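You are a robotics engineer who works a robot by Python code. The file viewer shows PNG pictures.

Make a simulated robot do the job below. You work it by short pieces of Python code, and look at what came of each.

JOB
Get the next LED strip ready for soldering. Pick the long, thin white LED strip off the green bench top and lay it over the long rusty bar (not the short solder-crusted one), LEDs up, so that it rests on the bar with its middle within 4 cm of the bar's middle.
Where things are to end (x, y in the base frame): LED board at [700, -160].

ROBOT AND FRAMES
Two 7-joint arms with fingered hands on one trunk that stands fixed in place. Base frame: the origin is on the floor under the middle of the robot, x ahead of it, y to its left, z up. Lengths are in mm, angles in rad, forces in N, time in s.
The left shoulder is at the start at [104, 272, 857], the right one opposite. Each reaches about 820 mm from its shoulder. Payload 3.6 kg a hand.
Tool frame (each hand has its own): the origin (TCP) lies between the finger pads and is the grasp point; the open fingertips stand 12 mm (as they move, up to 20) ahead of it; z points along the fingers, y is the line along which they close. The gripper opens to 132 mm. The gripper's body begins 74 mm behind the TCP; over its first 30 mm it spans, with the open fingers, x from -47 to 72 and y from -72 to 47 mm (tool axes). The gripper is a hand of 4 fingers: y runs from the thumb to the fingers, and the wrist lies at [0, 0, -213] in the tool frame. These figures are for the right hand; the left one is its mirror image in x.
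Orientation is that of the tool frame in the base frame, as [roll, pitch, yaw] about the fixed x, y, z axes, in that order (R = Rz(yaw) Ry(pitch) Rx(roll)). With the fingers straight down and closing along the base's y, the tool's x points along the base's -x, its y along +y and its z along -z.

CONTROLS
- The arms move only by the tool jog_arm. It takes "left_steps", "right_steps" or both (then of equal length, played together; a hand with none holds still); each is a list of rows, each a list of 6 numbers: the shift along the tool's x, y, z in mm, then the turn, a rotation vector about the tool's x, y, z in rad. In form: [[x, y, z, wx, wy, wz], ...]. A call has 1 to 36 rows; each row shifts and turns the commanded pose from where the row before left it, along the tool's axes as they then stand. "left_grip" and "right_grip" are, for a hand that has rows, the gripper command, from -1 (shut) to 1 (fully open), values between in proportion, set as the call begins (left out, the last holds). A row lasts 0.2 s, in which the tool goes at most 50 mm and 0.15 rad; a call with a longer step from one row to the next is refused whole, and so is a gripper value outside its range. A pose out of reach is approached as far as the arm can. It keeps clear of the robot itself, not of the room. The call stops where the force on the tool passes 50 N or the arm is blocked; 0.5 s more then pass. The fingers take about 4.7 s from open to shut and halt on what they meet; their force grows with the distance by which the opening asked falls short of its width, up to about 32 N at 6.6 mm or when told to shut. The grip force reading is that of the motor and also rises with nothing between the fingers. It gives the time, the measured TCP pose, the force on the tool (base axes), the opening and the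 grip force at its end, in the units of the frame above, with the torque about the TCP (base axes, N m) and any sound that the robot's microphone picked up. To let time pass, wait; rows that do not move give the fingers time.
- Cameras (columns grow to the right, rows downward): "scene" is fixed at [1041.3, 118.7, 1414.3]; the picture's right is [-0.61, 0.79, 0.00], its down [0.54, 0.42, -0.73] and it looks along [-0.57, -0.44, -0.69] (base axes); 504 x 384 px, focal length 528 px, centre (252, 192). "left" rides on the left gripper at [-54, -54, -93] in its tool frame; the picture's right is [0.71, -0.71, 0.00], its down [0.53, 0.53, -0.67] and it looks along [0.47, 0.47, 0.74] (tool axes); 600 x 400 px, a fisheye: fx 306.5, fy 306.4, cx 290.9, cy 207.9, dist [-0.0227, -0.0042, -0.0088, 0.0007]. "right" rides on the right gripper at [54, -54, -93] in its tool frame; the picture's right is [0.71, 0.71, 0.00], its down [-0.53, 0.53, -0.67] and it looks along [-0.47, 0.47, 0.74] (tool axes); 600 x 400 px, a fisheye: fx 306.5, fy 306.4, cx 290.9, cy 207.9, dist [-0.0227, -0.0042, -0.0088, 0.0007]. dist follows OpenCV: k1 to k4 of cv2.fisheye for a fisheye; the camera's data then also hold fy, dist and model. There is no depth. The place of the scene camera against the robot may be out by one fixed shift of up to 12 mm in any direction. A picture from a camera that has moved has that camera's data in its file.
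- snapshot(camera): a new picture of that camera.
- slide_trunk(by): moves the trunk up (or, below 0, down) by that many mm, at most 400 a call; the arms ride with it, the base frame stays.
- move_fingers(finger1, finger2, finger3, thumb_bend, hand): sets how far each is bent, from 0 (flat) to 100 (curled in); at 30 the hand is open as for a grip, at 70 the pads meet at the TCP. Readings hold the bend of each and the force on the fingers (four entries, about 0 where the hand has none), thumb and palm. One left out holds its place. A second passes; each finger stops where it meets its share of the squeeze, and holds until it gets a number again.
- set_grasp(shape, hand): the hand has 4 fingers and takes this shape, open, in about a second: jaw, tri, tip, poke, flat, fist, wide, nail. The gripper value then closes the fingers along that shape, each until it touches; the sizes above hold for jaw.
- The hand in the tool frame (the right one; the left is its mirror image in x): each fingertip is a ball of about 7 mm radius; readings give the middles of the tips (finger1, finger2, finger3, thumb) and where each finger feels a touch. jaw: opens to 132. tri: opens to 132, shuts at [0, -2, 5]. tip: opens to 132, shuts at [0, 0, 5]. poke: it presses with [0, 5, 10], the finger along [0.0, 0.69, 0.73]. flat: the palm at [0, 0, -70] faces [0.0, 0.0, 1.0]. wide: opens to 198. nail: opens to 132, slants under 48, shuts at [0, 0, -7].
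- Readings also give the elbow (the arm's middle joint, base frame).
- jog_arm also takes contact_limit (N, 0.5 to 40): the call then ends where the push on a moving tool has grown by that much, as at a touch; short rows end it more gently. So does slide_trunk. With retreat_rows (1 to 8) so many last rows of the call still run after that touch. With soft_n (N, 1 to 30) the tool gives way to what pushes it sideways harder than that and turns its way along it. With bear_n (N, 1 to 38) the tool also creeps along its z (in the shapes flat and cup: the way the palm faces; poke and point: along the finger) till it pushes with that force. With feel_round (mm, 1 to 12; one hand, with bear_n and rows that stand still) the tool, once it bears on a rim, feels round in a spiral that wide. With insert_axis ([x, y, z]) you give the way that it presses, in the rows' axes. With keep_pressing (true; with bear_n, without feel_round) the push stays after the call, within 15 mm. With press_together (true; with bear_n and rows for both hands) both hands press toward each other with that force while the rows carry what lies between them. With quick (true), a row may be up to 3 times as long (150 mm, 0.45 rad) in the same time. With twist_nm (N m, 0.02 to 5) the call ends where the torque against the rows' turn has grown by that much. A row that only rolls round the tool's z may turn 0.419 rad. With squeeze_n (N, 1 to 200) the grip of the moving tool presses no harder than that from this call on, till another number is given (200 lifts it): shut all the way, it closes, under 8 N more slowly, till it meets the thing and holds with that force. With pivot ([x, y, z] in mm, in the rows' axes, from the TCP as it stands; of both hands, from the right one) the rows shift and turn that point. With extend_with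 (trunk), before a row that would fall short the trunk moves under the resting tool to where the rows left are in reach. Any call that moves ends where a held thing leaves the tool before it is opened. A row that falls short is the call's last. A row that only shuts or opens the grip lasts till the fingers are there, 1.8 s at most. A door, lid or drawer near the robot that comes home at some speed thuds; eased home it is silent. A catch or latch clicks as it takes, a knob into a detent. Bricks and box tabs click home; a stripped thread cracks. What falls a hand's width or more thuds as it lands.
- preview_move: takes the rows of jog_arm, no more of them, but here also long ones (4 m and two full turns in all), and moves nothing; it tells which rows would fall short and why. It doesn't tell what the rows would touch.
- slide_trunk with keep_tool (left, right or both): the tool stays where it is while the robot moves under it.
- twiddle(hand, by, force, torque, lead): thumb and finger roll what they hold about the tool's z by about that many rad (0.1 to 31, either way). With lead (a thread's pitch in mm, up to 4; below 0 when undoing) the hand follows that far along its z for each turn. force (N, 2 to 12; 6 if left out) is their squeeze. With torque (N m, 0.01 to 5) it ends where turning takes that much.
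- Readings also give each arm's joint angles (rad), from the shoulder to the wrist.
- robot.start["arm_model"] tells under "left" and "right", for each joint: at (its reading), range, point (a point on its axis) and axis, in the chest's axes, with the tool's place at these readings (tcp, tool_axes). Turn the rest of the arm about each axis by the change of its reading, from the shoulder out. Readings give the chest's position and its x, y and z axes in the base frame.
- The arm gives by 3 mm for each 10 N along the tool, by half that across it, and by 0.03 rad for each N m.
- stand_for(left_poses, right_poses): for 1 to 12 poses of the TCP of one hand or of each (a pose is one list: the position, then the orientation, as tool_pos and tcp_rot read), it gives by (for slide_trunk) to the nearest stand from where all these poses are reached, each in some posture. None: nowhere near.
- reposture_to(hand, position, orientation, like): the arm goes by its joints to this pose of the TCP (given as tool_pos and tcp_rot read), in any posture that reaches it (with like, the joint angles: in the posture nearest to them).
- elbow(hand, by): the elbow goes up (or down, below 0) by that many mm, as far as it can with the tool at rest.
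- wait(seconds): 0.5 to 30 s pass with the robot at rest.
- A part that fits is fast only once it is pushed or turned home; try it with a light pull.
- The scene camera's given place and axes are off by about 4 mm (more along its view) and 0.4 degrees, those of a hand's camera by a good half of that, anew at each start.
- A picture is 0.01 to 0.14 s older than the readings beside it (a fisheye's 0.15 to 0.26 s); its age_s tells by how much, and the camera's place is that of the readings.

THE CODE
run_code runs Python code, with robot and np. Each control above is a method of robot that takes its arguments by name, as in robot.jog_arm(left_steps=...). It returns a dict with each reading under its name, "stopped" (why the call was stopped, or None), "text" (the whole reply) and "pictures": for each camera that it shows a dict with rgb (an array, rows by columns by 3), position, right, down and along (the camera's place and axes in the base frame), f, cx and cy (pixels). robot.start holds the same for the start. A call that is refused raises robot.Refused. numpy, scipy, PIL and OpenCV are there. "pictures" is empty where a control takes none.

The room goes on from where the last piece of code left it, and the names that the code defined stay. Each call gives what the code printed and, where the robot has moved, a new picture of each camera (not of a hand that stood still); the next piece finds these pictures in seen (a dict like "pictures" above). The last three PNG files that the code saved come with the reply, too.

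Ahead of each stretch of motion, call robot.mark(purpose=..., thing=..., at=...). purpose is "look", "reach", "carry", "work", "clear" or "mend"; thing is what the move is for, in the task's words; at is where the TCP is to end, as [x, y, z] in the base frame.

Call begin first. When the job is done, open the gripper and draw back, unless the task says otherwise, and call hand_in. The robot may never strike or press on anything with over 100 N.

Request:
begin()

```text
The code runs in /workdir/runs/start0.
time_s: 0.0
left_tool_pos: [416.5, -39.8, 982.5]
left_tcp_rot: [-3.141, -0.002, -3.141]
left_ft_force: [-0.7, 0.3, -0.2]
left_moment: [-0.05, 0.01, -0.02]
left_finger_gap: 132.1
left_grasp_force: 0.2
left_shape: jaw
left_bend: [30.0, 30.0, 30.0, 30.0]
left_finger forces: [0.0, 0.1, 0.1, 0.1, 0.0, 0.1]
left_fingertips: [[-73.4, 0.0, 5.7], [0.2, 73.0, 4.4], [72.6, 0.3, 4.4], [-0.4, -73.0, 4.8]]
left_joint angles: [2.588, 0.421, -1.19, 0.983, -0.998, 2.011, -0.241]
left_elbow: [330.9, 201.1, 1060.6]
right_tool_pos: [436.2, -410.0, 904.8]
right_tcp_rot: [3.141, 0.0, 3.141]
right_ft_force: [0.0, 0.0, 0.4]
right_moment: [-0.01, 0.05, -0.01]
right_finger_gap: 131.9
right_grasp_force: 0.1
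right_shape: jaw
right_bend: [30.0, 30.0, 30.0, 30.0]
right_finger forces: [0.1, 0.0, 0.0, 0.1, 0.0, 0.0]
right_fingertips: [[71.6, 0.3, 5.2], [0.1, 71.6, 5.8], [-72.5, 0.2, 4.7], [0.0, -73.5, 5.2]]
right_joint angles: [2.407, 1.658, -1.489, 1.676, 2.054, -2.011, -0.956]
right_elbow: [213.2, -537.8, 983.0]
trunk travel left (down, up): [-108.0, 568.0]
chest position: [65.1, -1.1, 829.6]
chest axes: [[0.9521, 0.0001, -0.3057], [0.0, 1.0, 0.0001], [0.3057, 0.0, 0.9521]]
at 0 s; pictures: scene, right, left
```

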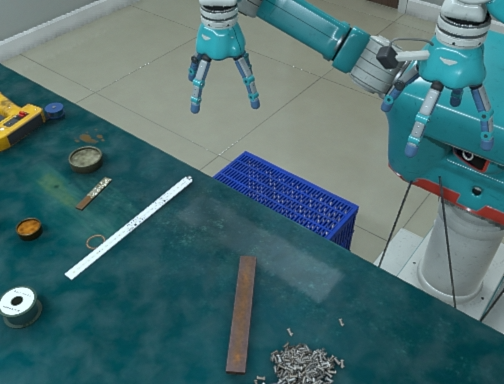

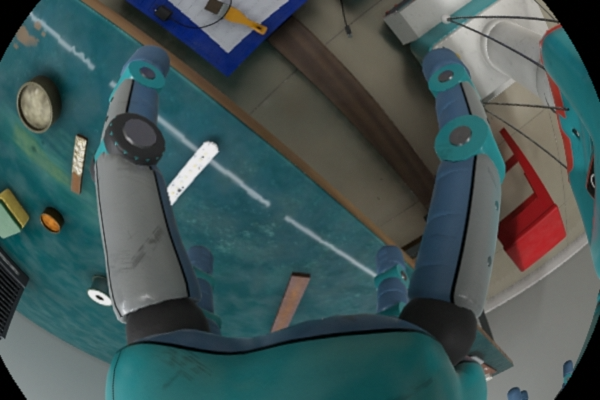

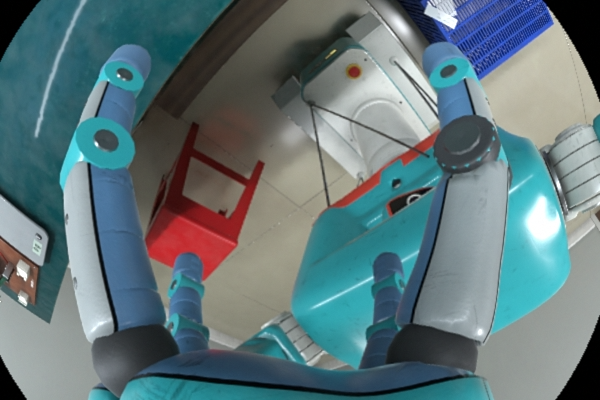

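```python
import numpy as np, cv2
from PIL import Image
S=robot.start
print(S.keys())
for k,p in S['pictures'].items():
    print(k,{a:(b if a!='rgb' else b.shape) for a,b in p.items()})
    Image.fromarray(p['rgb']).resize((p['rgb'].shape[1]*3,p['rgb'].shape[0]*3),Image.LANCZOS).save(f'{k}0.png')
print(S['arm_model'])
```

```text
dict_keys(['stopped', 'text', 'time_s', 'left_tool_pos', 'left_tcp_rot', 'left_ft_force', 'left_moment', 'left_finger_gap', 'left_grasp_force', 'left_shape', 'left_bend', 'left_finger forces', 'left_fingertips', 'left_joint angles', 'left_elbow', 'right_tool_pos', 'right_tcp_rot', 'right_ft_force', 'right_moment', 'right_finger_gap', 'right_grasp_force', 'right_shape', 'right_bend', 'right_finger forces', 'right_fingertips', 'right_joint angles', 'right_elbow', 'trunk travel left (down, up)', 'chest position', 'chest axes', 'pictures', 'arm_model'])
scene {'position': array([1041.3,  118.7, 1414.3]), 'right': array([-0.6123,  0.7906,  0.    ]), 'down': array([ 0.5437,  0.4211, -0.726 ]), 'along': array([-0.574 , -0.4446, -0.6877]), 'f': 527.5, 'cx': 252.0, 'cy': 192.0, 'age_s': 0.071, 'rgb': (384, 504, 3)}
right {'position': array([ 383.3, -464.2,  998.2]), 'right': array([-0.7086,  0.7056,  0.0013]), 'down': array([0.5263, 0.5273, 0.6671]), 'along': array([ 0.47  ,  0.4735, -0.745 ]), 'f': 306.5, 'cx': 290.9, 'cy': 207.9, 'fy': 306.4, 'dist': array([-0.0227, -0.0042, -0.0088,  0.0007]), 'model': 'fisheye', 'age_s': 0.223, 'rgb': (400, 600, 3)}
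left {'position': array([ 472.4,  -93.5, 1075.5]), 'right': array([-7.062e-01, -7.080e-01,  1.000e-04]), 'down': array([-0.5264,  0.5253,  0.6686]), 'along': array([-0.4734,  0.4721, -0.7437]), 'f': 306.5, 'cx': 290.9, 'cy': 207.9, 'fy': 306.4, 'dist': array([-0.0227, -0.0042, -0.0088,  0.0007]), 'model': 'fisheye', 'age_s': 0.246, 'rgb': (400, 600, 3)}
{'left': {'at': [2.58867, 0.42132, -1.19049, 0.98314, -0.99885, 2.01097, -0.24033], 'range': [[-1.15192, 2.96706], [-0.40143, 2.56563], [-2.56563, 2.56563], [0.03491, 2.51327], [-2.86234, 2.86234], [-2.00713, 2.00713], [-3.00197, 3.00197]], 'point': [[18.7, 214.6, 1.2], [29.2, 271.7, 36.8], [77.9, 259.1, 115.7], [184.1, 201.7, 300.1], [207.7, 133.1, 363.9], [222.4, -39.0, 456.3], [239.2, -39.0, 403.9]], 'axis': [[0.0003, -0.9554, -0.2955], [-0.8515, -0.1552, 0.5008], [-0.5204, 0.1339, -0.8434], [0.8144, -0.2192, -0.5373], [-0.0748, 0.8786, -0.4718], [0.9247, 0.2382, 0.297], [-0.3059, 0.0001, 0.9521]], 'slides': [False, False, False, False, False, False, False], 'tcp': [287.5, -39.0, 253.6], 'tool_axes': [[-0.9521, -0.0002, -0.3059], [-0.0002, 1.0, -0.0002], [0.3059, -0.0001, -0.9521]]}, 'right': {'at': [2.40716, 1.65824, -1.48911, 1.67604, 2.05513, -2.01132, -0.95696], 'range': [[-1.15192, 2.96706], [-0.40143, 2.56563], [-2.56563, 2.56563], [0.03491, 2.51327], [-2.86234, 2.86234], [-2.00713, 2.00713], [-3.00197, 3.00197]], 'point': [[18.7, -214.5, 1.2], [32.1, -272.2, 34.7], [45.3, -355.3, 75.8], [93.3, -536.6, 191.5], [152.1, -512.9, 264.5], [264.4, -410.7, 388.2], [281.2, -410.8, 335.8]], 'axis': [[-0.0003, -0.9553, 0.2956], [0.7429, -0.1981, -0.6394], [0.1409, -0.8875, 0.4387], [-0.7938, 0.1635, 0.5858], [0.5735, 0.5217, 0.6316], [0.5486, -0.8172, 0.1768], [0.3057, -0.0007, -0.9521]], 'slides': [False, False, False, False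, False, False, False], 'tcp': [329.5, -410.9, 185.5], 'tool_axes': [[-0.9521, -0.0005, -0.3057], [-0.0003, 1.0, -0.0009], [0.3057, -0.0007, -0.9521]]}}
at 0 s; pictures: scene0.png, right0.png, left0.png
```

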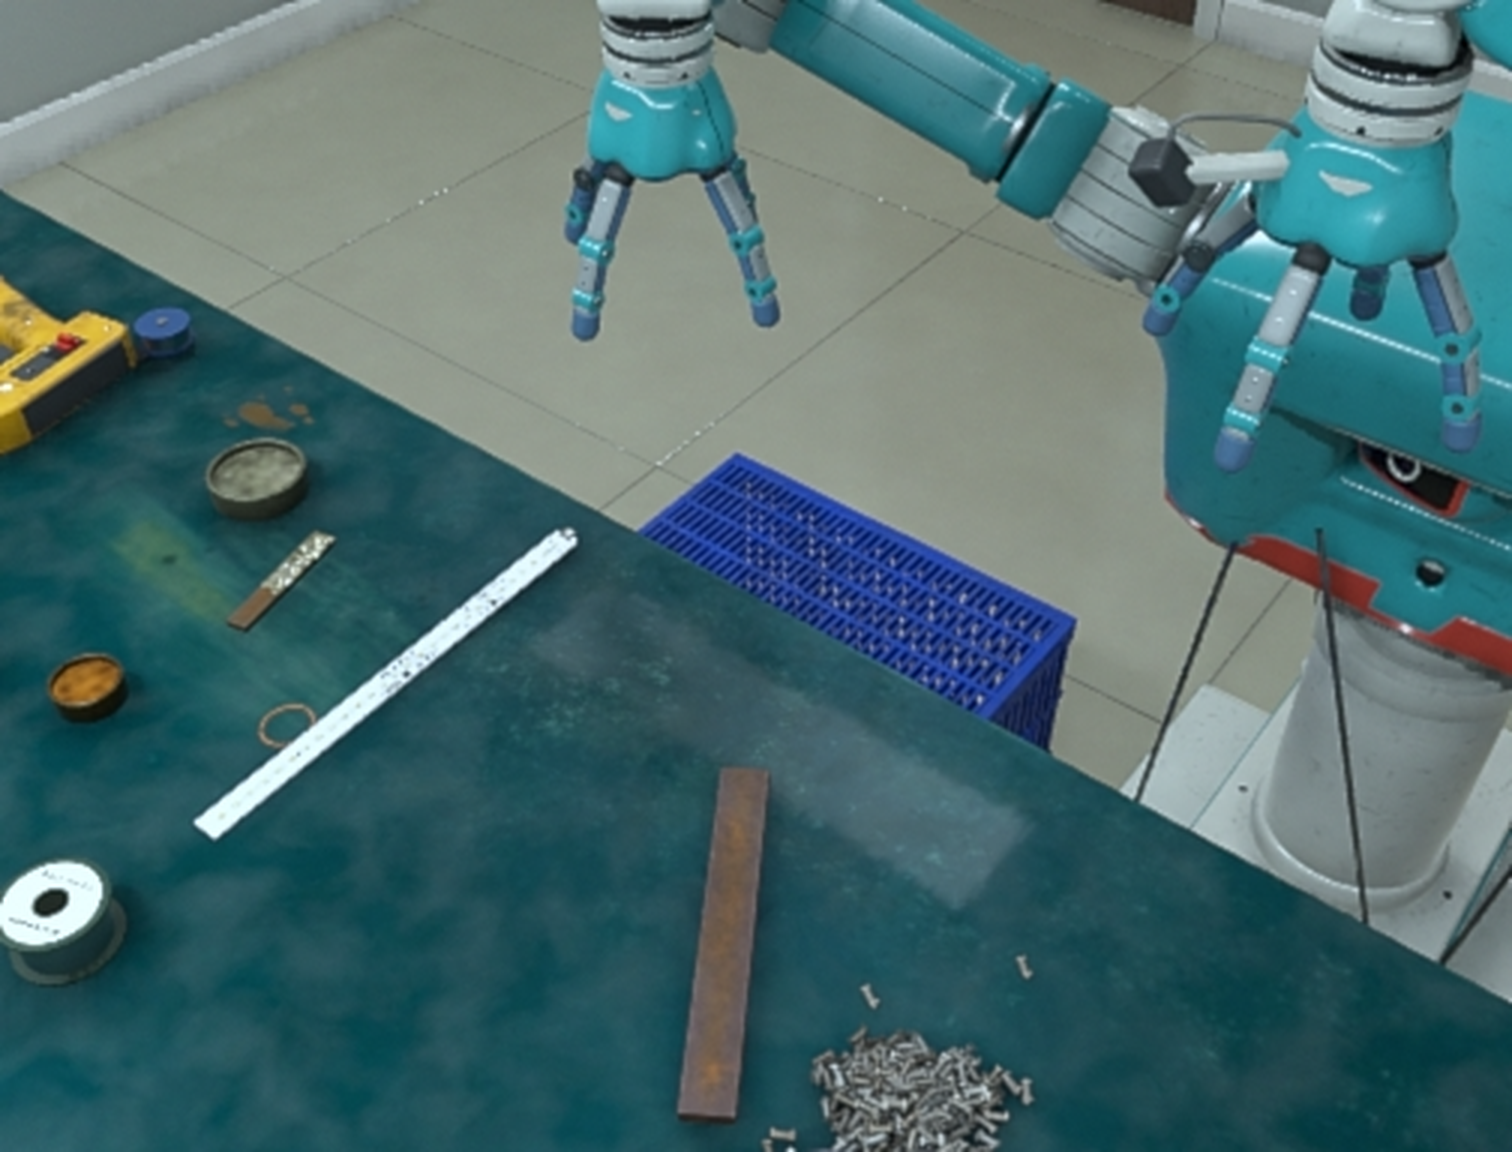

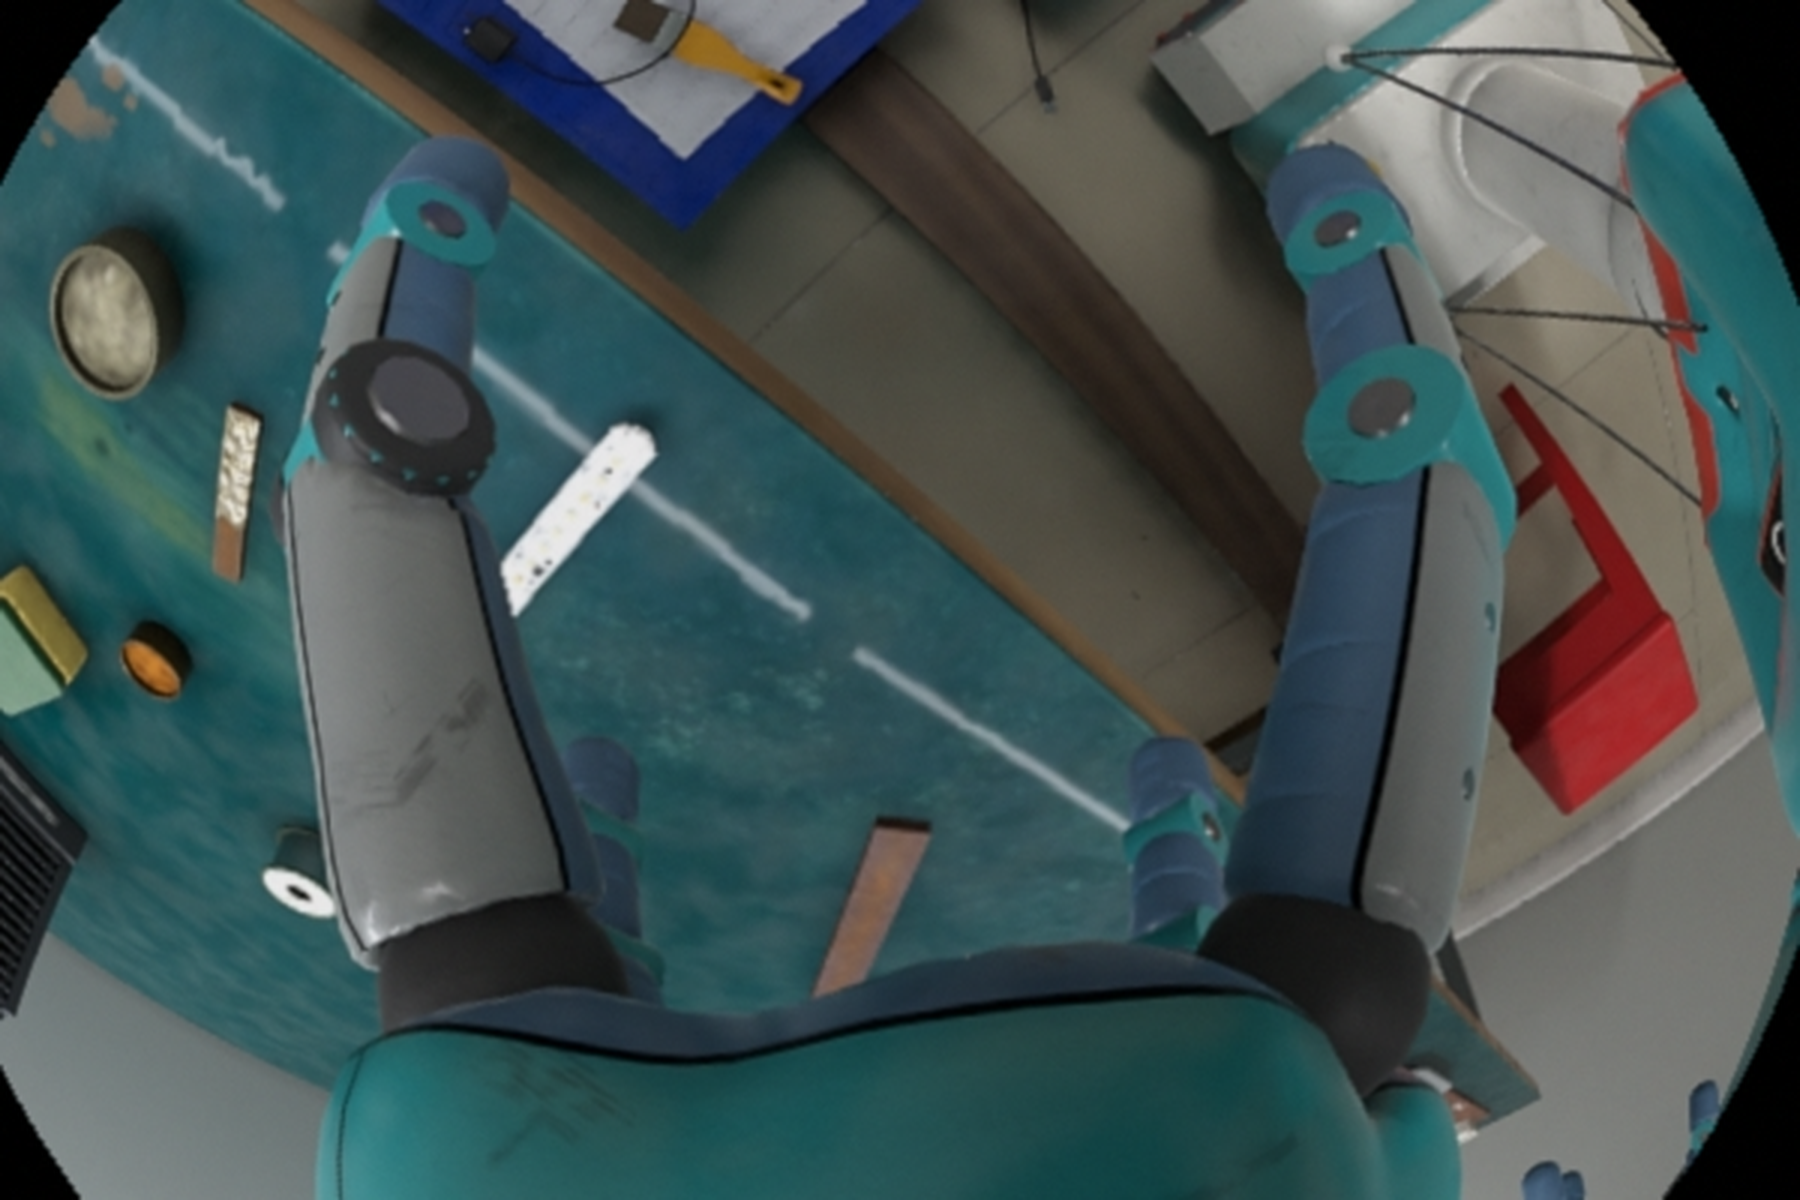

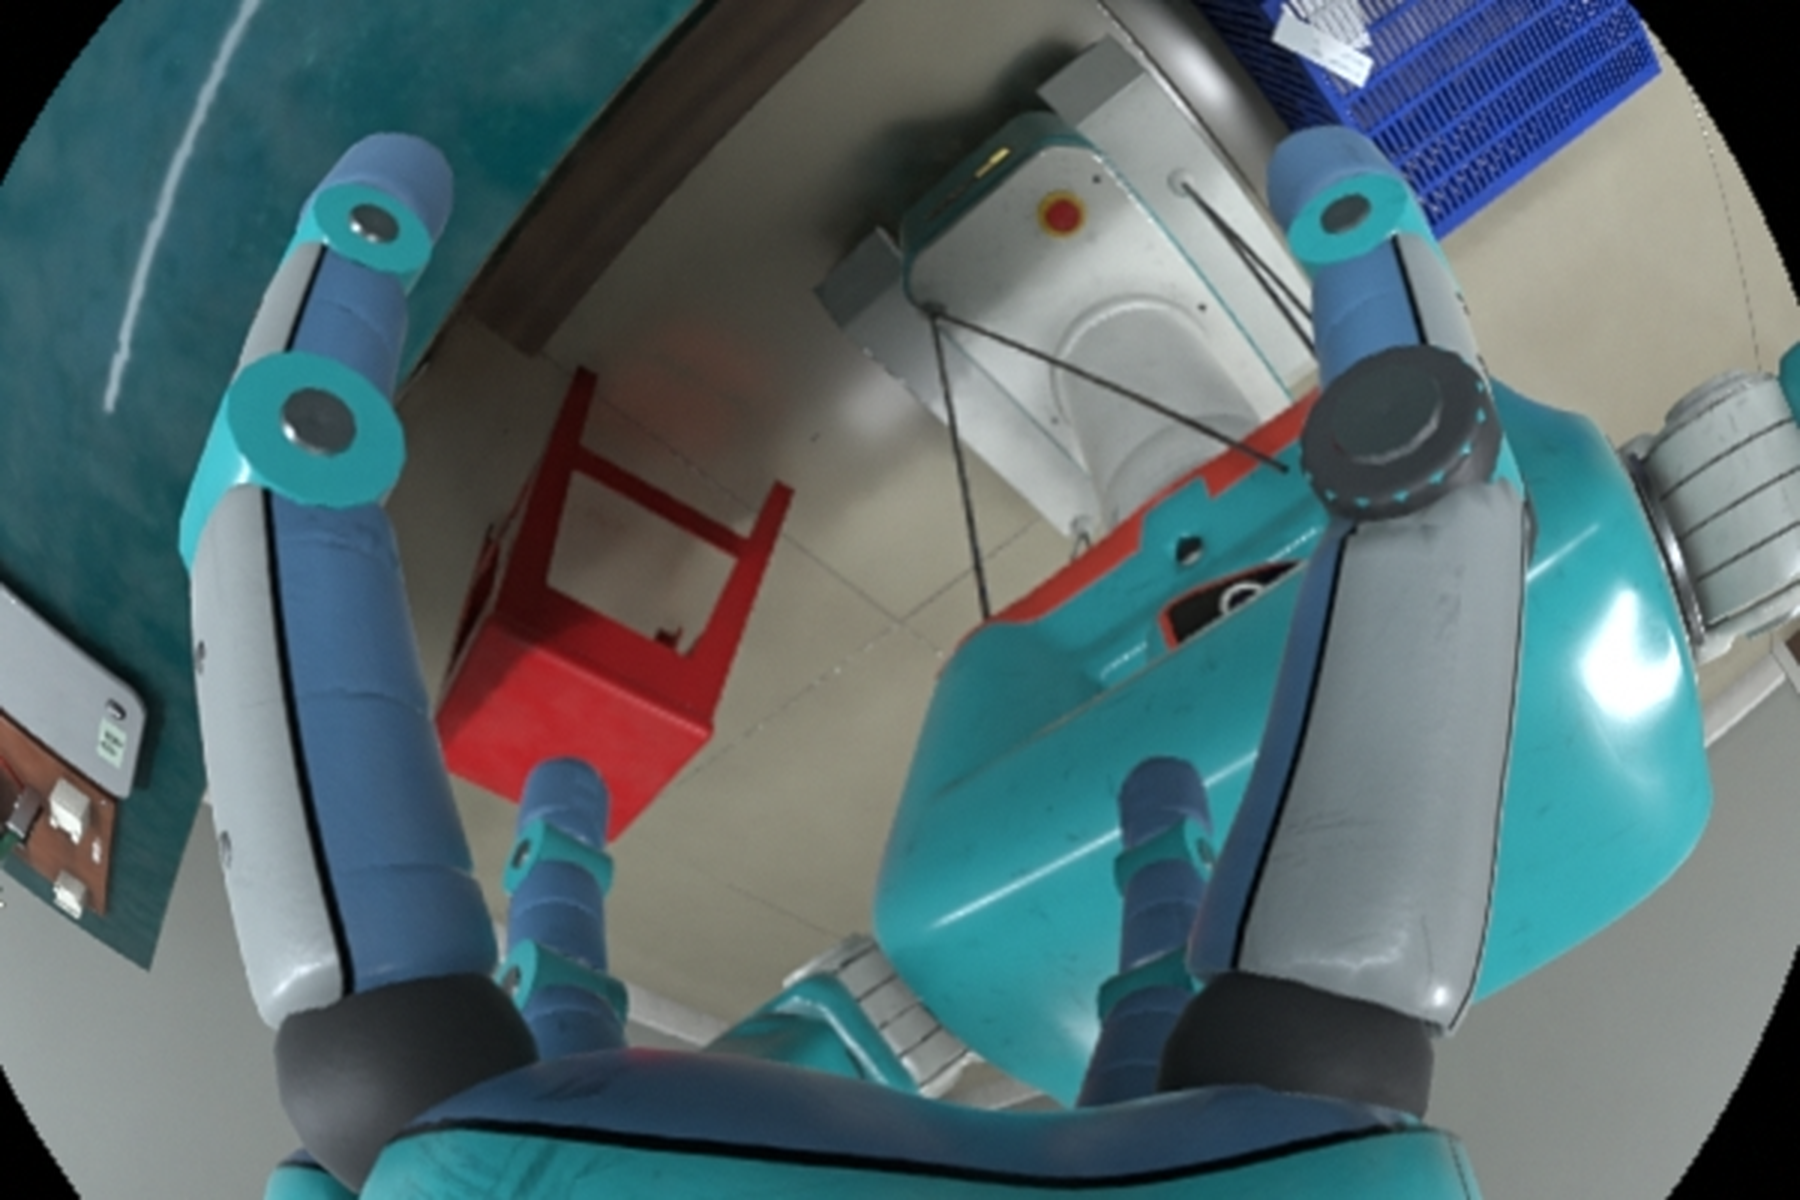

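```python
from scipy.spatial.transform import Rotation as Rot
def ray(p,u,v):
    if p.get('model')=='fisheye':
        K=np.array([[p['f'],0,p['cx']],[0,p['fy'],p['cy']],[0,0,1.]])
        x,y=cv2.fisheye.undistortPoints(np.array([[[u,v]]],float),K,np.array(p['dist'],float))[0,0]
    else:
        x=(u-p['cx'])/p['f']; y=(v-p['cy'])/p['f']
    d=x*np.array(p['right'])+y*np.array(p['down'])+np.array(p['along'])
    return np.array(p['position'],float),d/np.linalg.norm(d)
def proj(p,X):
    X=np.array(X,float)-p['position']
    c=np.array([X@p['right'],X@p['down'],X@p['along']])
    if p.get('model')=='fisheye':
        r=np.hypot(c[0],c[1]); th=np.arctan2(r,c[2]); k=p['dist']
        td=th*(1+k[0]*th**2+k[1]*th**4+k[2]*th**6+k[3]*th**8)
        return np.array([p['cx']+p['f']*td*c[0]/r,p['cy']+p['fy']*td*c[1]/r])
    return np.array([p['cx']+p['f']*c[0]/c[2],p['cy']+p['f']*c[1]/c[2]])
def onz(p,u,v,z):
    o,d=ray(p,u,v); return o+d*(z-o[2])/d[2]
def tri(rs):
    A=np.zeros((3,3));b=np.zeros(3)
    for o,d in rs:
        M=np.eye(3)-np.outer(d,d);A+=M;b+=M@o
    X=np.linalg.solve(A,b)
    return X,[np.linalg.norm(np.cross(X-o,d)) for o,d in rs]
def s3(u,v): return ((u+.5)/3-.5,(v+.5)/3-.5)
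sc=S['pictures']['scene'];rc=S['pictures']['right']
np.set_printoptions(precision=1,suppress=True)
prs={'stripend':((570,534),(640,430)),'barTL':((722,769),(876,825)),'barTR':((768,770),(930,830)),'tin':((256,469),(105,320)),'otin':((87,679),(151,668)),'short_n':((325,536),(244,410)),'short_f':((238,625),(226,578)),'spool':((50,902),(298,891)),'stain':((259,413),(80,112)),'spot':((168,559),(102,446))}
for k,(a,b) in prs.items():
    print(k,*tri([ray(sc,*s3(*a)),ray(rc,*s3(*b))]))
def crop(p,x0,y0,x1,y1,s,name):
    Image.fromarray(p['rgb'][y0:y1,x0:x1]).resize(((x1-x0)*s,(y1-y0)*s),Image.BICUBIC).save(name)
crop(sc,50,160,210,290,8,'c1.png');crop(sc,200,240,290,384,8,'c2.png');crop(rc,150,125,240,220,10,'c3.png')
```

```text
stripend [ 531.7 -419.9  756.5] [np.float64(2.5445402382182825), np.float64(2.5445402382180924)]
barTL [ 620.8 -227.5  757.5] [np.float64(2.599332996099582), np.float64(2.599332996099513)]
barTR [ 606.2 -207.6  757.6] [np.float64(2.586008752174242), np.float64(2.5860087521741977)]
tin [ 619.6 -608.6  768.1] [np.float64(3.659203725782206), np.float64(3.6592037257821515)]
otin [ 794.4 -540.6  766. ] [np.float64(3.363172252059838), np.float64(3.363172252059772)]
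short_n [ 625.6 -540.5  753.7] [np.float64(2.9015803934225763), np.float64(2.901580393422611)]
short_f [ 710.2 -519.4  755.5] [np.float64(2.558451477697144), np.float64(2.558451477696991)]
spool [ 897.8 -414.9  781.3] [np.float64(3.6483804234698454), np.float64(3.648380423469707)]
stain [ 568.9 -671.8  750.9] [np.float64(5.121662041177985), np.float64(5.121662041177938)]
spot [ 697.5 -603.1  750.4] [np.float64(3.361632309248767), np.float64(3.3616323092488893)]
at 0 s; pictures: c1.png, c2.png, c3.png
```

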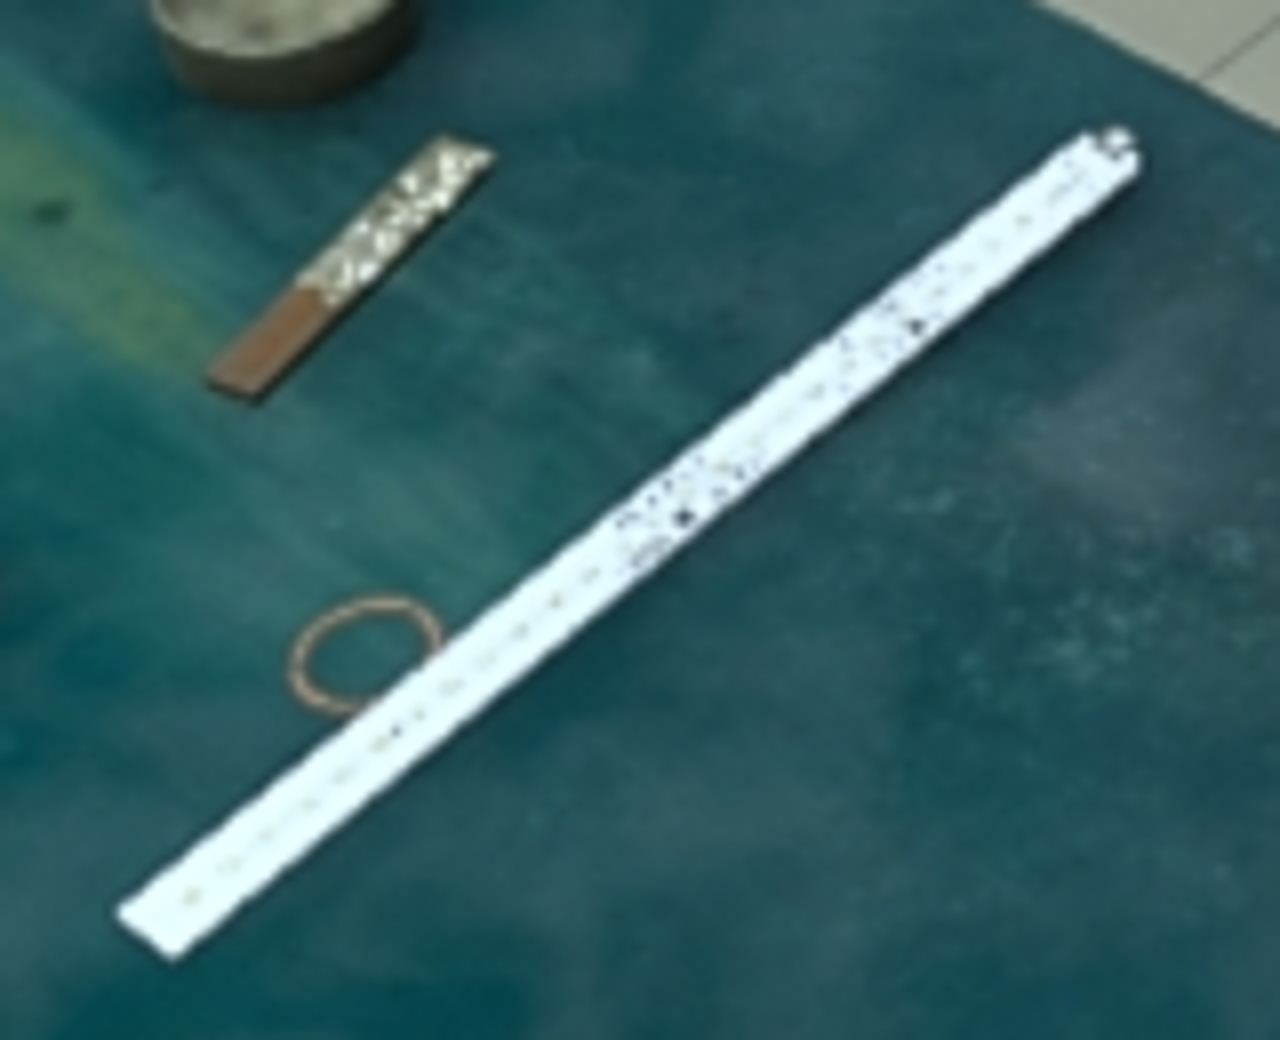

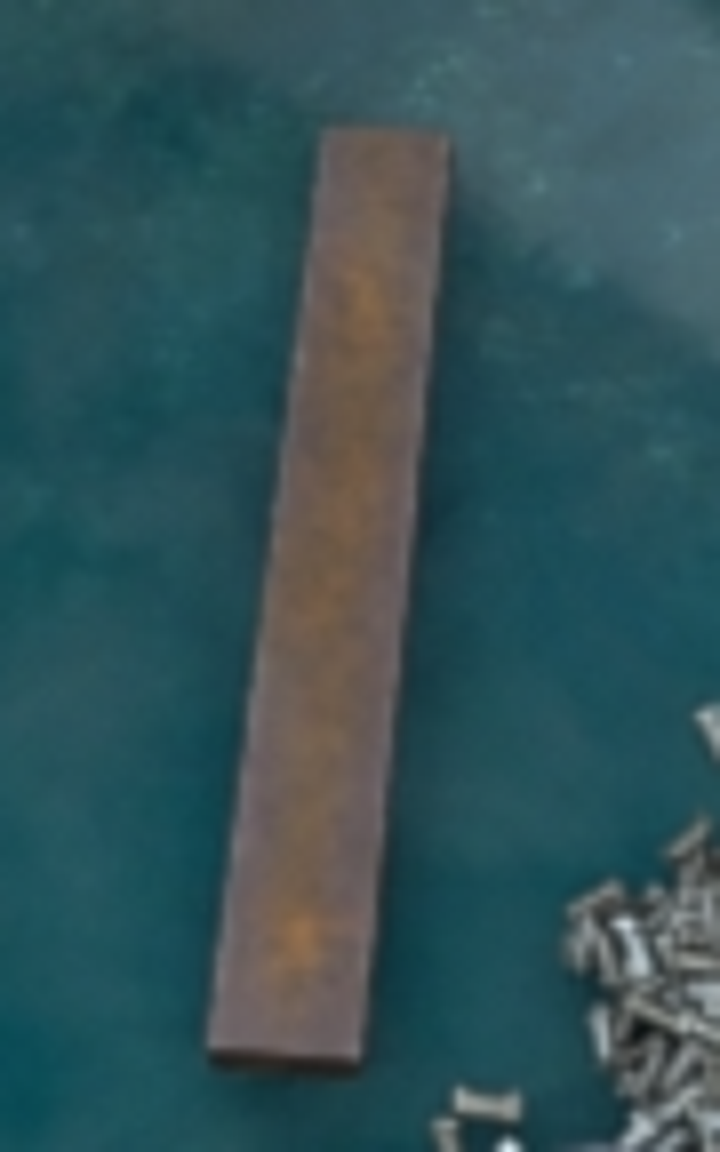

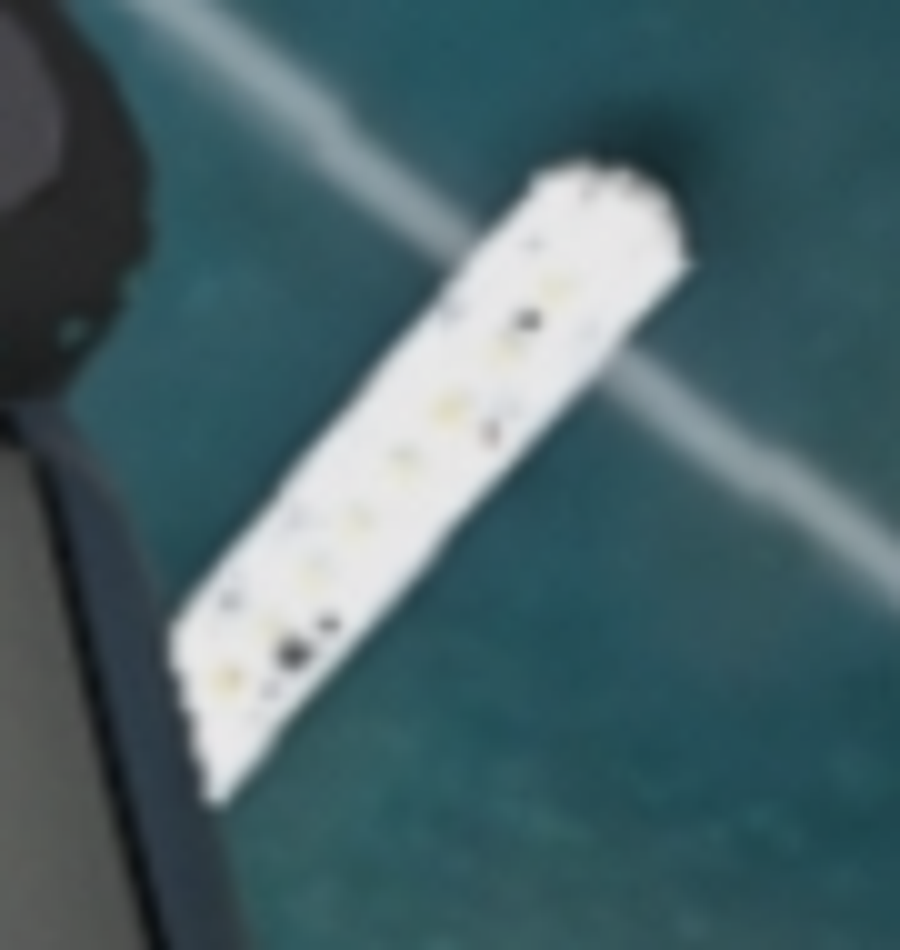

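```python
def cc(u,v,x0,y0,s): return (x0+(u+.5)/s-.5,y0+(v+.5)/s-.5)
for z in (750,753,756):
    P=[onz(sc,*cc(u,v,50,160,8),z) for u,v in [(116,912),(173,961),(1143,168),(1088,130)]]
    print(z,np.array(P),np.mean(P,0))
    a=(P[0]+P[1])/2-(P[2]+P[3])/2;print(np.linalg.norm(a),np.degrees(np.arctan2(a[1],a[0])),np.linalg.norm(P[0]-P[1]))
for z in (754,757):
    P=[onz(sc,*cc(u,v,200,240,8),z) for u,v in [(208,1048),(363,1057),(452,132),(322,127)]]
    print(z,np.array(P),np.mean(P,0))
    a=(P[0]+P[1])/2-(P[2]+P[3])/2;print(np.linalg.norm(a),np.degrees(np.arctan2(a[1],a[0])),np.linalg.norm(P[0]-P[1]))
print('ring',[onz(sc,*cc(u,v,50,160,8),751) for u,v in [(293,670),(385,601),(440,640),(345,712),(367,657)]])
print('chips',[onz(sc,*cc(u,v,50,160,8),754) for u,v in [(684,517),(917,326)]])
print(tri([ray(sc,*cc(917,326,50,160,8)),ray(rc,*cc(292,654,150,125,10))]))
# finger tips in scene
for h in ('right','left'):
    R=Rot.from_euler('xyz',S[h+'_tcp_rot']).as_matrix()
    for t in S[h+'_fingertips']:
        X=np.array(S[h+'_tool_pos'])+R@np.array(t)
        print(h,X,(proj(sc,X)+.5)*3-.5,(proj(S['pictures'][h],X)+.5)*3-.5)
```

```text
750 [[ 815.6 -430.3  750. ]
 [ 816.4 -411.8  750. ]
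 [ 530.5 -418.1  750. ]
 [ 528.6 -437.5  750. ]] [ 672.8 -424.4  750. ]
286.4887088673118 1.3399947767553846 18.533858377547382
753 [[ 816.6 -427.9  753. ]
 [ 817.4 -409.4  753. ]
 [ 532.8 -415.7  753. ]
 [ 530.9 -434.9  753. ]] [ 674.4 -422.   753. ]
285.19491671526913 1.3399947767553815 18.450158881637822
756 [[ 817.6 -425.4  756. ]
 [ 818.4 -407.   756. ]
 [ 535.2 -413.3  756. ]
 [ 533.2 -432.4  756. ]] [ 676.1 -419.5  756. ]
283.9011245632263 1.339994776755379 18.366459385728497
754 [[ 787.2 -123.   754. ]
 [ 772.5 -101.5  754. ]
 [ 605.  -211.   754. ]
 [ 620.  -232.5  754. ]] [ 696.2 -167.   754. ]
199.99562283192927 33.20259429628953 26.046891494779697
757 [[ 788.3 -121.9  757. ]
 [ 773.7 -100.5  757. ]
 [ 607.  -209.5  757. ]
 [ 621.9 -230.9  757. ]] [ 697.7 -165.7  757. ]
199.08696484541449 33.2025942962895 25.928550324880625
ring [array([ 753.8, -451.7,  751. ]), array([ 729.5, -451.6,  751. ]), array([ 729.7, -434. ,  751. ]), array([ 754.7, -434.3,  751. ]), array([ 742.1, -442.4,  751. ])]
chips [array([ 675.9, -417.3,  754. ]), array([ 603.5, -419.2,  754. ])]
(array([ 604.1, -414.3,  756.3]), [np.float64(2.954583676279846), np.float64(2.9545836762799125)])
right [ 364.6 -409.7  899.6] [751.5 226. ] [1315.5  223.7]
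right [ 436.1 -338.4  899. ] [773.  319.2] [1157.8  780. ]
right [ 508.7 -409.8  900.1] [594.6 331.3] [591.9 787.3]
right [ 436.2 -483.5  899.6] [584.6 235.9] [431.9 209.3]
left [489.9 -39.8 976.7] [1245.5  464.7] [441.2 221.1]
left [416.2  33.2 978.1] [1472.7  442.7] [597.1 795.8]
left [343.9 -39.5 978.2] [1377.1  311.6] [1163.5  795.4]
left [ 416.9 -112.8  977.7] [1171.1  327.6] [1327.3  227.3]
at 0 s; pictures: none, as the robot has not moved
```

```python
def Rdown(yaw): return Rot.from_euler('z',yaw).as_matrix()@np.diag([-1.,1,-1])
def eul(R): return list(Rot.from_matrix(R).as_euler('xyz'))
def pose(r,h='right'): return np.array(r[h+'_tool_pos'],float),Rot.from_euler('xyz',r[h+'_tcp_rot']).as_matrix()
def rows_from(poses,p0,R0):
    rows=[]
    for p,R in poses:
        rows.append([float(x) for x in list(R0.T@(np.array(p)-p0))+list(Rot.from_matrix(R0.T@R).as_rotvec())])
        p0,R0=np.array(p,float),R
    return rows
g=np.radians(1.3);b=np.radians(33.2)
W=[([676,-415,820],Rdown(g)),([676,-415,752],Rdown(g)),([676,-415,800],Rdown(g)),([700,-160,800],Rdown(b)),([700,-160,757],Rdown(b)),([680,-170,860],Rdown(b))]
p0,R0=pose(S)
print(robot.preview_move(right_steps=rows_from(W,p0,R0))['text'])
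print(robot.stand_for(right_poses=[[float(x) for x in list(p)+eul(R)] for p,R in W])['text'])
```

```text
right hand would fall short: row 1, 3, 4, 5, 6 (row 1: the arm is stretched; short by 10.0 mm and 0.0 rad; no clear posture reaches the last pose from here; it does with the tool turned by [0.279, -0.436, 0.0] rad about the base axes; with extend_with the robot looks for a place from which the rows are in reach)
right fingertips at the last pose, as now bent (base frame): [[619.0, -210.0, 856.0], [639.0, -110.0, 856.0], [739.0, -131.0, 856.0], [719.0, -232.0, 856.0]]
by: None
at 0 s; pictures: scene
```

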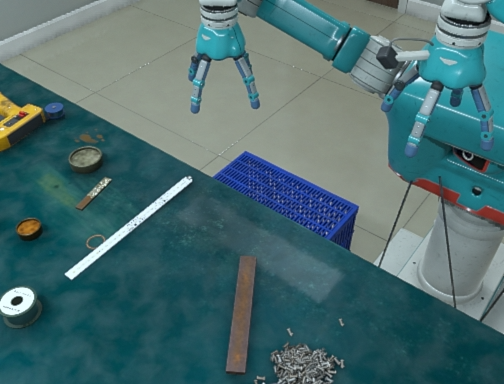

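```python
def sf(W):
    return robot.stand_for(right_poses=[[float(x) for x in list(p)+eul(R)] for p,R in W])['text']
for w in W: print(w[0],sf([w]))
for x in (660,670,680,690):
    w=([x,-160-(700-x)*np.tan(b),760],Rdown(b)); print(w[0],sf([w]),robot.preview_move(right_steps=rows_from([w],p0,R0))['text'])
for w in W: print(w[0],robot.preview_move(right_steps=rows_from([w],p0,R0))['text'])
```

```text
[676, -415, 820] by: None
[676, -415, 752] by: None
[676, -415, 800] by: None
[700, -160, 800] by: None
[700, -160, 757] by: None
[680, -170, 860] by: None
[660, np.float64(-186.17526654448582), 760] by: -100.0 every row is in reach
right fingertips at the last pose, as now bent (base frame): [[599.0, -227.0, 756.0], [619.0, -127.0, 756.0], [719.0, -148.0, 756.0], [699.0, -248.0, 756.0]]
[670, np.float64(-179.63144990836437), 760] by: None every row is in reach
right fingertips at the last pose, as now bent (base frame): [[609.0, -220.0, 756.0], [629.0, -120.0, 756.0], [729.0, -141.0, 756.0], [709.0, -242.0, 756.0]]
[680, np.float64(-173.08763327224293), 760] by: None every row is in reach
right fingertips at the last pose, as now bent (base frame): [[619.0, -213.0, 756.0], [639.0, -114.0, 756.0], [739.0, -134.0, 756.0], [719.0, -235.0, 756.0]]
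[690, np.float64(-166.54381663612145), 760] by: None every row is in reach
right fingertips at the last pose, as now bent (base frame): [[629.0, -207.0, 756.0], [649.0, -107.0, 756.0], [749.0, -128.0, 756.0], [729.0, -228.0, 756.0]]
[676, -415, 820] right hand would fall short: row 1 (row 1: the arm is stretched; short by 10.0 mm and 0.0 rad; no clear posture reaches the last pose from here; it does with the tool turned by [0.0, -0.262, 0.0] rad about the base axes; with extend_with the robot looks for a place from which the rows are in reach)
right fingertips at the last pose, as now bent (base frame): [[603.0, -417.0, 816.0], [673.0, -344.0, 816.0], [747.0, -414.0, 816.0], [677.0, -489.0, 816.0]]
[676, -415, 752] every row is in reach
right fingertips at the last pose, as now bent (base frame): [[603.0, -418.0, 748.0], [673.0, -344.0, 748.0], [747.0, -414.0, 748.0], [677.0, -489.0, 748.0]]
[676, -415, 800] every row is in reach
right fingertips at the last pose, as now bent (base frame): [[603.0, -418.0, 796.0], [673.0, -344.0, 796.0], [747.0, -414.0, 796.0], [677.0, -489.0, 796.0]]
[700, -160, 800] right hand would fall short: row 1 (row 1: the arm is stretched; short by 27.0 mm and 0.035 rad; no clear posture reaches the last pose from here; it does with the tool turned by [0.279, -0.436, 0.0] rad about the base axes; with extend_with the robot looks for a place from which the rows are in reach)
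right fingertips at the last pose, as now bent (base frame): [[639.0, -200.0, 796.0], [659.0, -101.0, 796.0], [759.0, -121.0, 796.0], [739.0, -222.0, 796.0]]
[700, -160, 757] right hand would fall short: row 1 (row 1: the arm is stretched; short by 13.0 mm and 0.017 rad; no clear posture reaches the last pose from here; it does with the tool turned by [0.279, -0.436, 0.0] rad about the base axes; with extend_with the robot looks for a place from which the rows are in reach)
right fingertips at the last pose, as now bent (base frame): [[639.0, -200.0, 753.0], [659.0, -101.0, 753.0], [759.0, -121.0, 753.0], [739.0, -222.0, 753.0]]
[680, -170, 860] right hand would fall short: row 1 (row 1: the arm is stretched; short by 26.0 mm and 0.035 rad; no clear posture reaches the last pose from here; it does with the tool turned by [0.279, -0.436, 0.0] rad about the base axes; with extend_with the robot looks for a place from which the rows are in reach)
right fingertips at the last pose, as now bent (base frame): [[619.0, -210.0, 856.0], [639.0, -111.0, 856.0], [739.0, -131.0, 856.0], [719.0, -232.0, 856.0]]
at 0 s; pictures: scene
```

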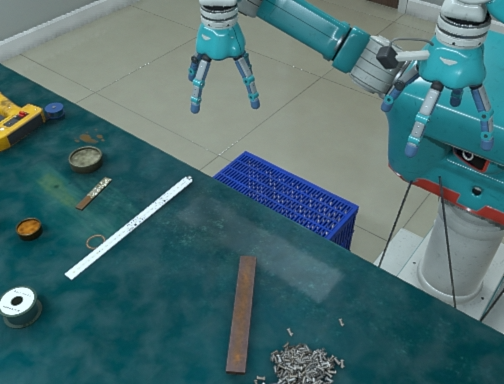

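```python
for y,yaw in ((-170,b),(-415,g)):
  for z in (760,800):
    print(y,z,[(x,sf([([x,y,z],Rdown(yaw))])[4:]) for x in range(600,700,10)])
AM=S['arm_model']['right']
def fk(q,r=S,h='right'):
    A=S['arm_model'][h]
    R=np.eye(3);t=np.zeros(3);pts=[]
    for i in range(7):
        ax=np.array(A['axis'][i]);pt=np.array(A['point'][i])
        pts.append(R@pt+t)
        Ri=Rot.from_rotvec(ax/np.linalg.norm(ax)*(q[i]-A['at'][i])).as_matrix()
        t=R@(pt-Ri@pt)+t;R=R@Ri
    C=np.array(r['chest axes']).T;c=np.array(r['chest position'])
    return C@(R@np.array(A['tcp'])+t)+c, C@R@np.array(A['tool_axes']).T, np.array([C@p+c for p in pts])
print(fk(AM['at']))
q=np.array(AM['at'])
for e in (0.035,0.1,0.2,0.3,0.4,0.5,0.6,0.8,1.0):
    q[3]=e;P=fk(q)[2];print(e,np.linalg.norm(P[5]-P[1]))
```

```text
-170 760 [(600, '0.0'), (610, '0.0'), (620, '0.0'), (630, '0.0'), (640, '0.0'), (650, '0.0'), (660, 'None'), (670, 'None'), (680, 'None'), (690, 'None')]
-170 800 [(600, '0.0'), (610, '0.0'), (620, '0.0'), (630, '0.0'), (640, '0.0'), (650, 'None'), (660, 'None'), (670, 'None'), (680, 'None'), (690, 'None')]
-415 760 [(600, '0.0'), (610, '0.0'), (620, '0.0'), (630, '0.0'), (640, '0.0'), (650, 'None'), (660, 'None'), (670, 'None'), (680, 'None'), (690, 'None')]
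-415 800 [(600, '0.0'), (610, '0.0'), (620, '0.0'), (630, '0.0'), (640, 'None'), (650, 'None'), (660, 'None'), (670, 'None'), (680, 'None'), (690, 'None')]
(array([ 435.5, -412. ,  905.4]), array([[-1., -0.,  0.],
       [-0.,  1., -0.],
       [-0., -0., -1.]]), array([[  83.3, -215.6,  825. ],
       [ 106.3, -273.3,  852.8],
       [ 131.4, -356.4,  887.9],
       [ 212.5, -537.7,  983.4],
       [ 290.8, -514. , 1034.9],
       [ 435.5, -411.8, 1118.3],
       [ 435.5, -411.9, 1063.3]]))
0.035 601.0140038808493
0.1 602.2470102713488
0.2 602.9038178985417
0.3 602.0563080998329
0.4 599.7066377959186
0.5 595.8607302733644
0.6 590.5282606683855
0.8 575.460947362811
1.0 554.6560434126887
at 0 s; pictures: scene
```

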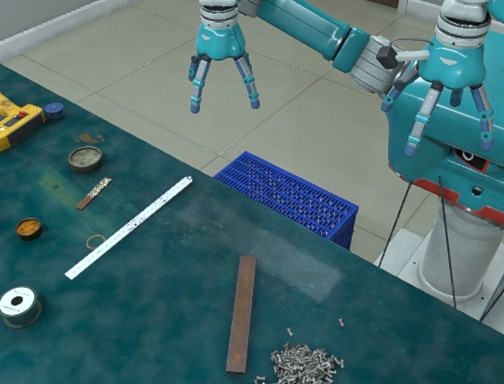

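```python
def show(r,h='right'):
    print('stopped:',r['stopped'],'t',r['time_s'])
    print('\n'.join(l for l in r['text'].split('\n') if not l.startswith('left')))
def line(pa,Ra,pb,Rb,n):
    pa=np.array(pa,float);pb=np.array(pb,float);w=Rot.from_matrix(Ra.T@Rb).as_rotvec()
    out=[]
    for i in range(1,n+1):
        s=(1-np.cos(np.pi*i/n))/2
        out.append((pa+(pb-pa)*s,Ra@Rot.from_rotvec(w*s).as_matrix()))
    return out
robot.mark(purpose='reach',thing='LED strip',at=[657,-415,753])
r=robot.set_grasp(shape='nail',hand='right')
print(r['right_fingertips'])
p,R=pose(r)
r=robot.jog_arm(right_steps=rows_from(line(p,R,[655,-415.5,795],Rdown(g),14),p,R),right_grip=-0.54)
show(r); r1=r
```

```text
[[94.6, 0.0, -8.0], [0.1, 71.6, 5.8], [-94.6, 0.6, -8.7], [0.0, -73.5, 5.2]]
stopped: None t 4.7
time_s: 4.7
right_tool_pos: [653.4, -416.2, 794.9]
right_tcp_rot: [3.139, -0.003, -3.116]
right_ft_force: [-0.5, -0.3, 0.0]
right_moment: [0.01, -0.01, 0.01]
right_finger_gap: 31.4
right_grasp_force: 0.1
right_shape: nail
right_bend: [5.0, 65.0, 5.0, 55.0]
right_finger forces: [0.0, 0.0, 0.1, 0.0, 0.0, 0.0]
right_fingertips: [[96.1, 0.2, -9.0], [-1.1, 21.8, -7.2], [-96.8, -0.3, -8.4], [0.1, -22.3, -7.7]]
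right_joint angles: [2.08, 1.031, -1.564, 0.679, 1.848, -1.77, -1.499]
right_elbow: [367.1, -415.7, 944.7]
right joints allow a turn about the tool's z of: [4.538, -1.396]
trunk travel left (down, up): [-108.0, 568.0]
chest position: [65.2, -1.1, 829.8]
chest axes: [[0.9521, 0.0, -0.3057], [0.0, 1.0, 0.0], [0.3057, 0.0, 0.9521]]
at 5 s; pictures: scene, right
```

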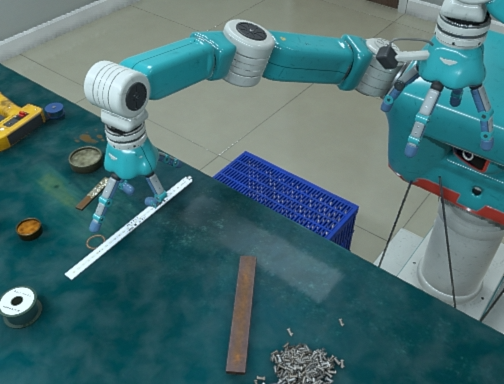

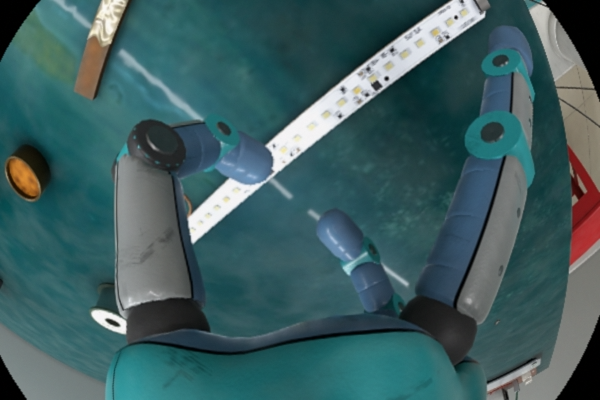

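```python
rc1=seen['right'];sc1=seen['scene']
print({a:b for a,b in rc1.items() if a!='rgb'})
crop(rc1,0,0,600,400,3,'c1.png');crop(rc1,260,0,510,190,6,'c2.png');crop(sc1,50,130,210,290,8,'c3.png')
```

```text
{'position': array([ 601.7, -470.7,  889.5]), 'right': array([-0.7,  0.7,  0. ]), 'down': array([0.5, 0.5, 0.7]), 'along': array([ 0.5,  0.5, -0.7]), 'f': 306.5, 'cx': 290.9, 'cy': 207.9, 'fy': 306.4, 'dist': array([-0., -0., -0.,  0.]), 'model': 'fisheye', 'age_s': 0.249}
at 5 s; pictures: c1.png, c2.png, c3.png
```

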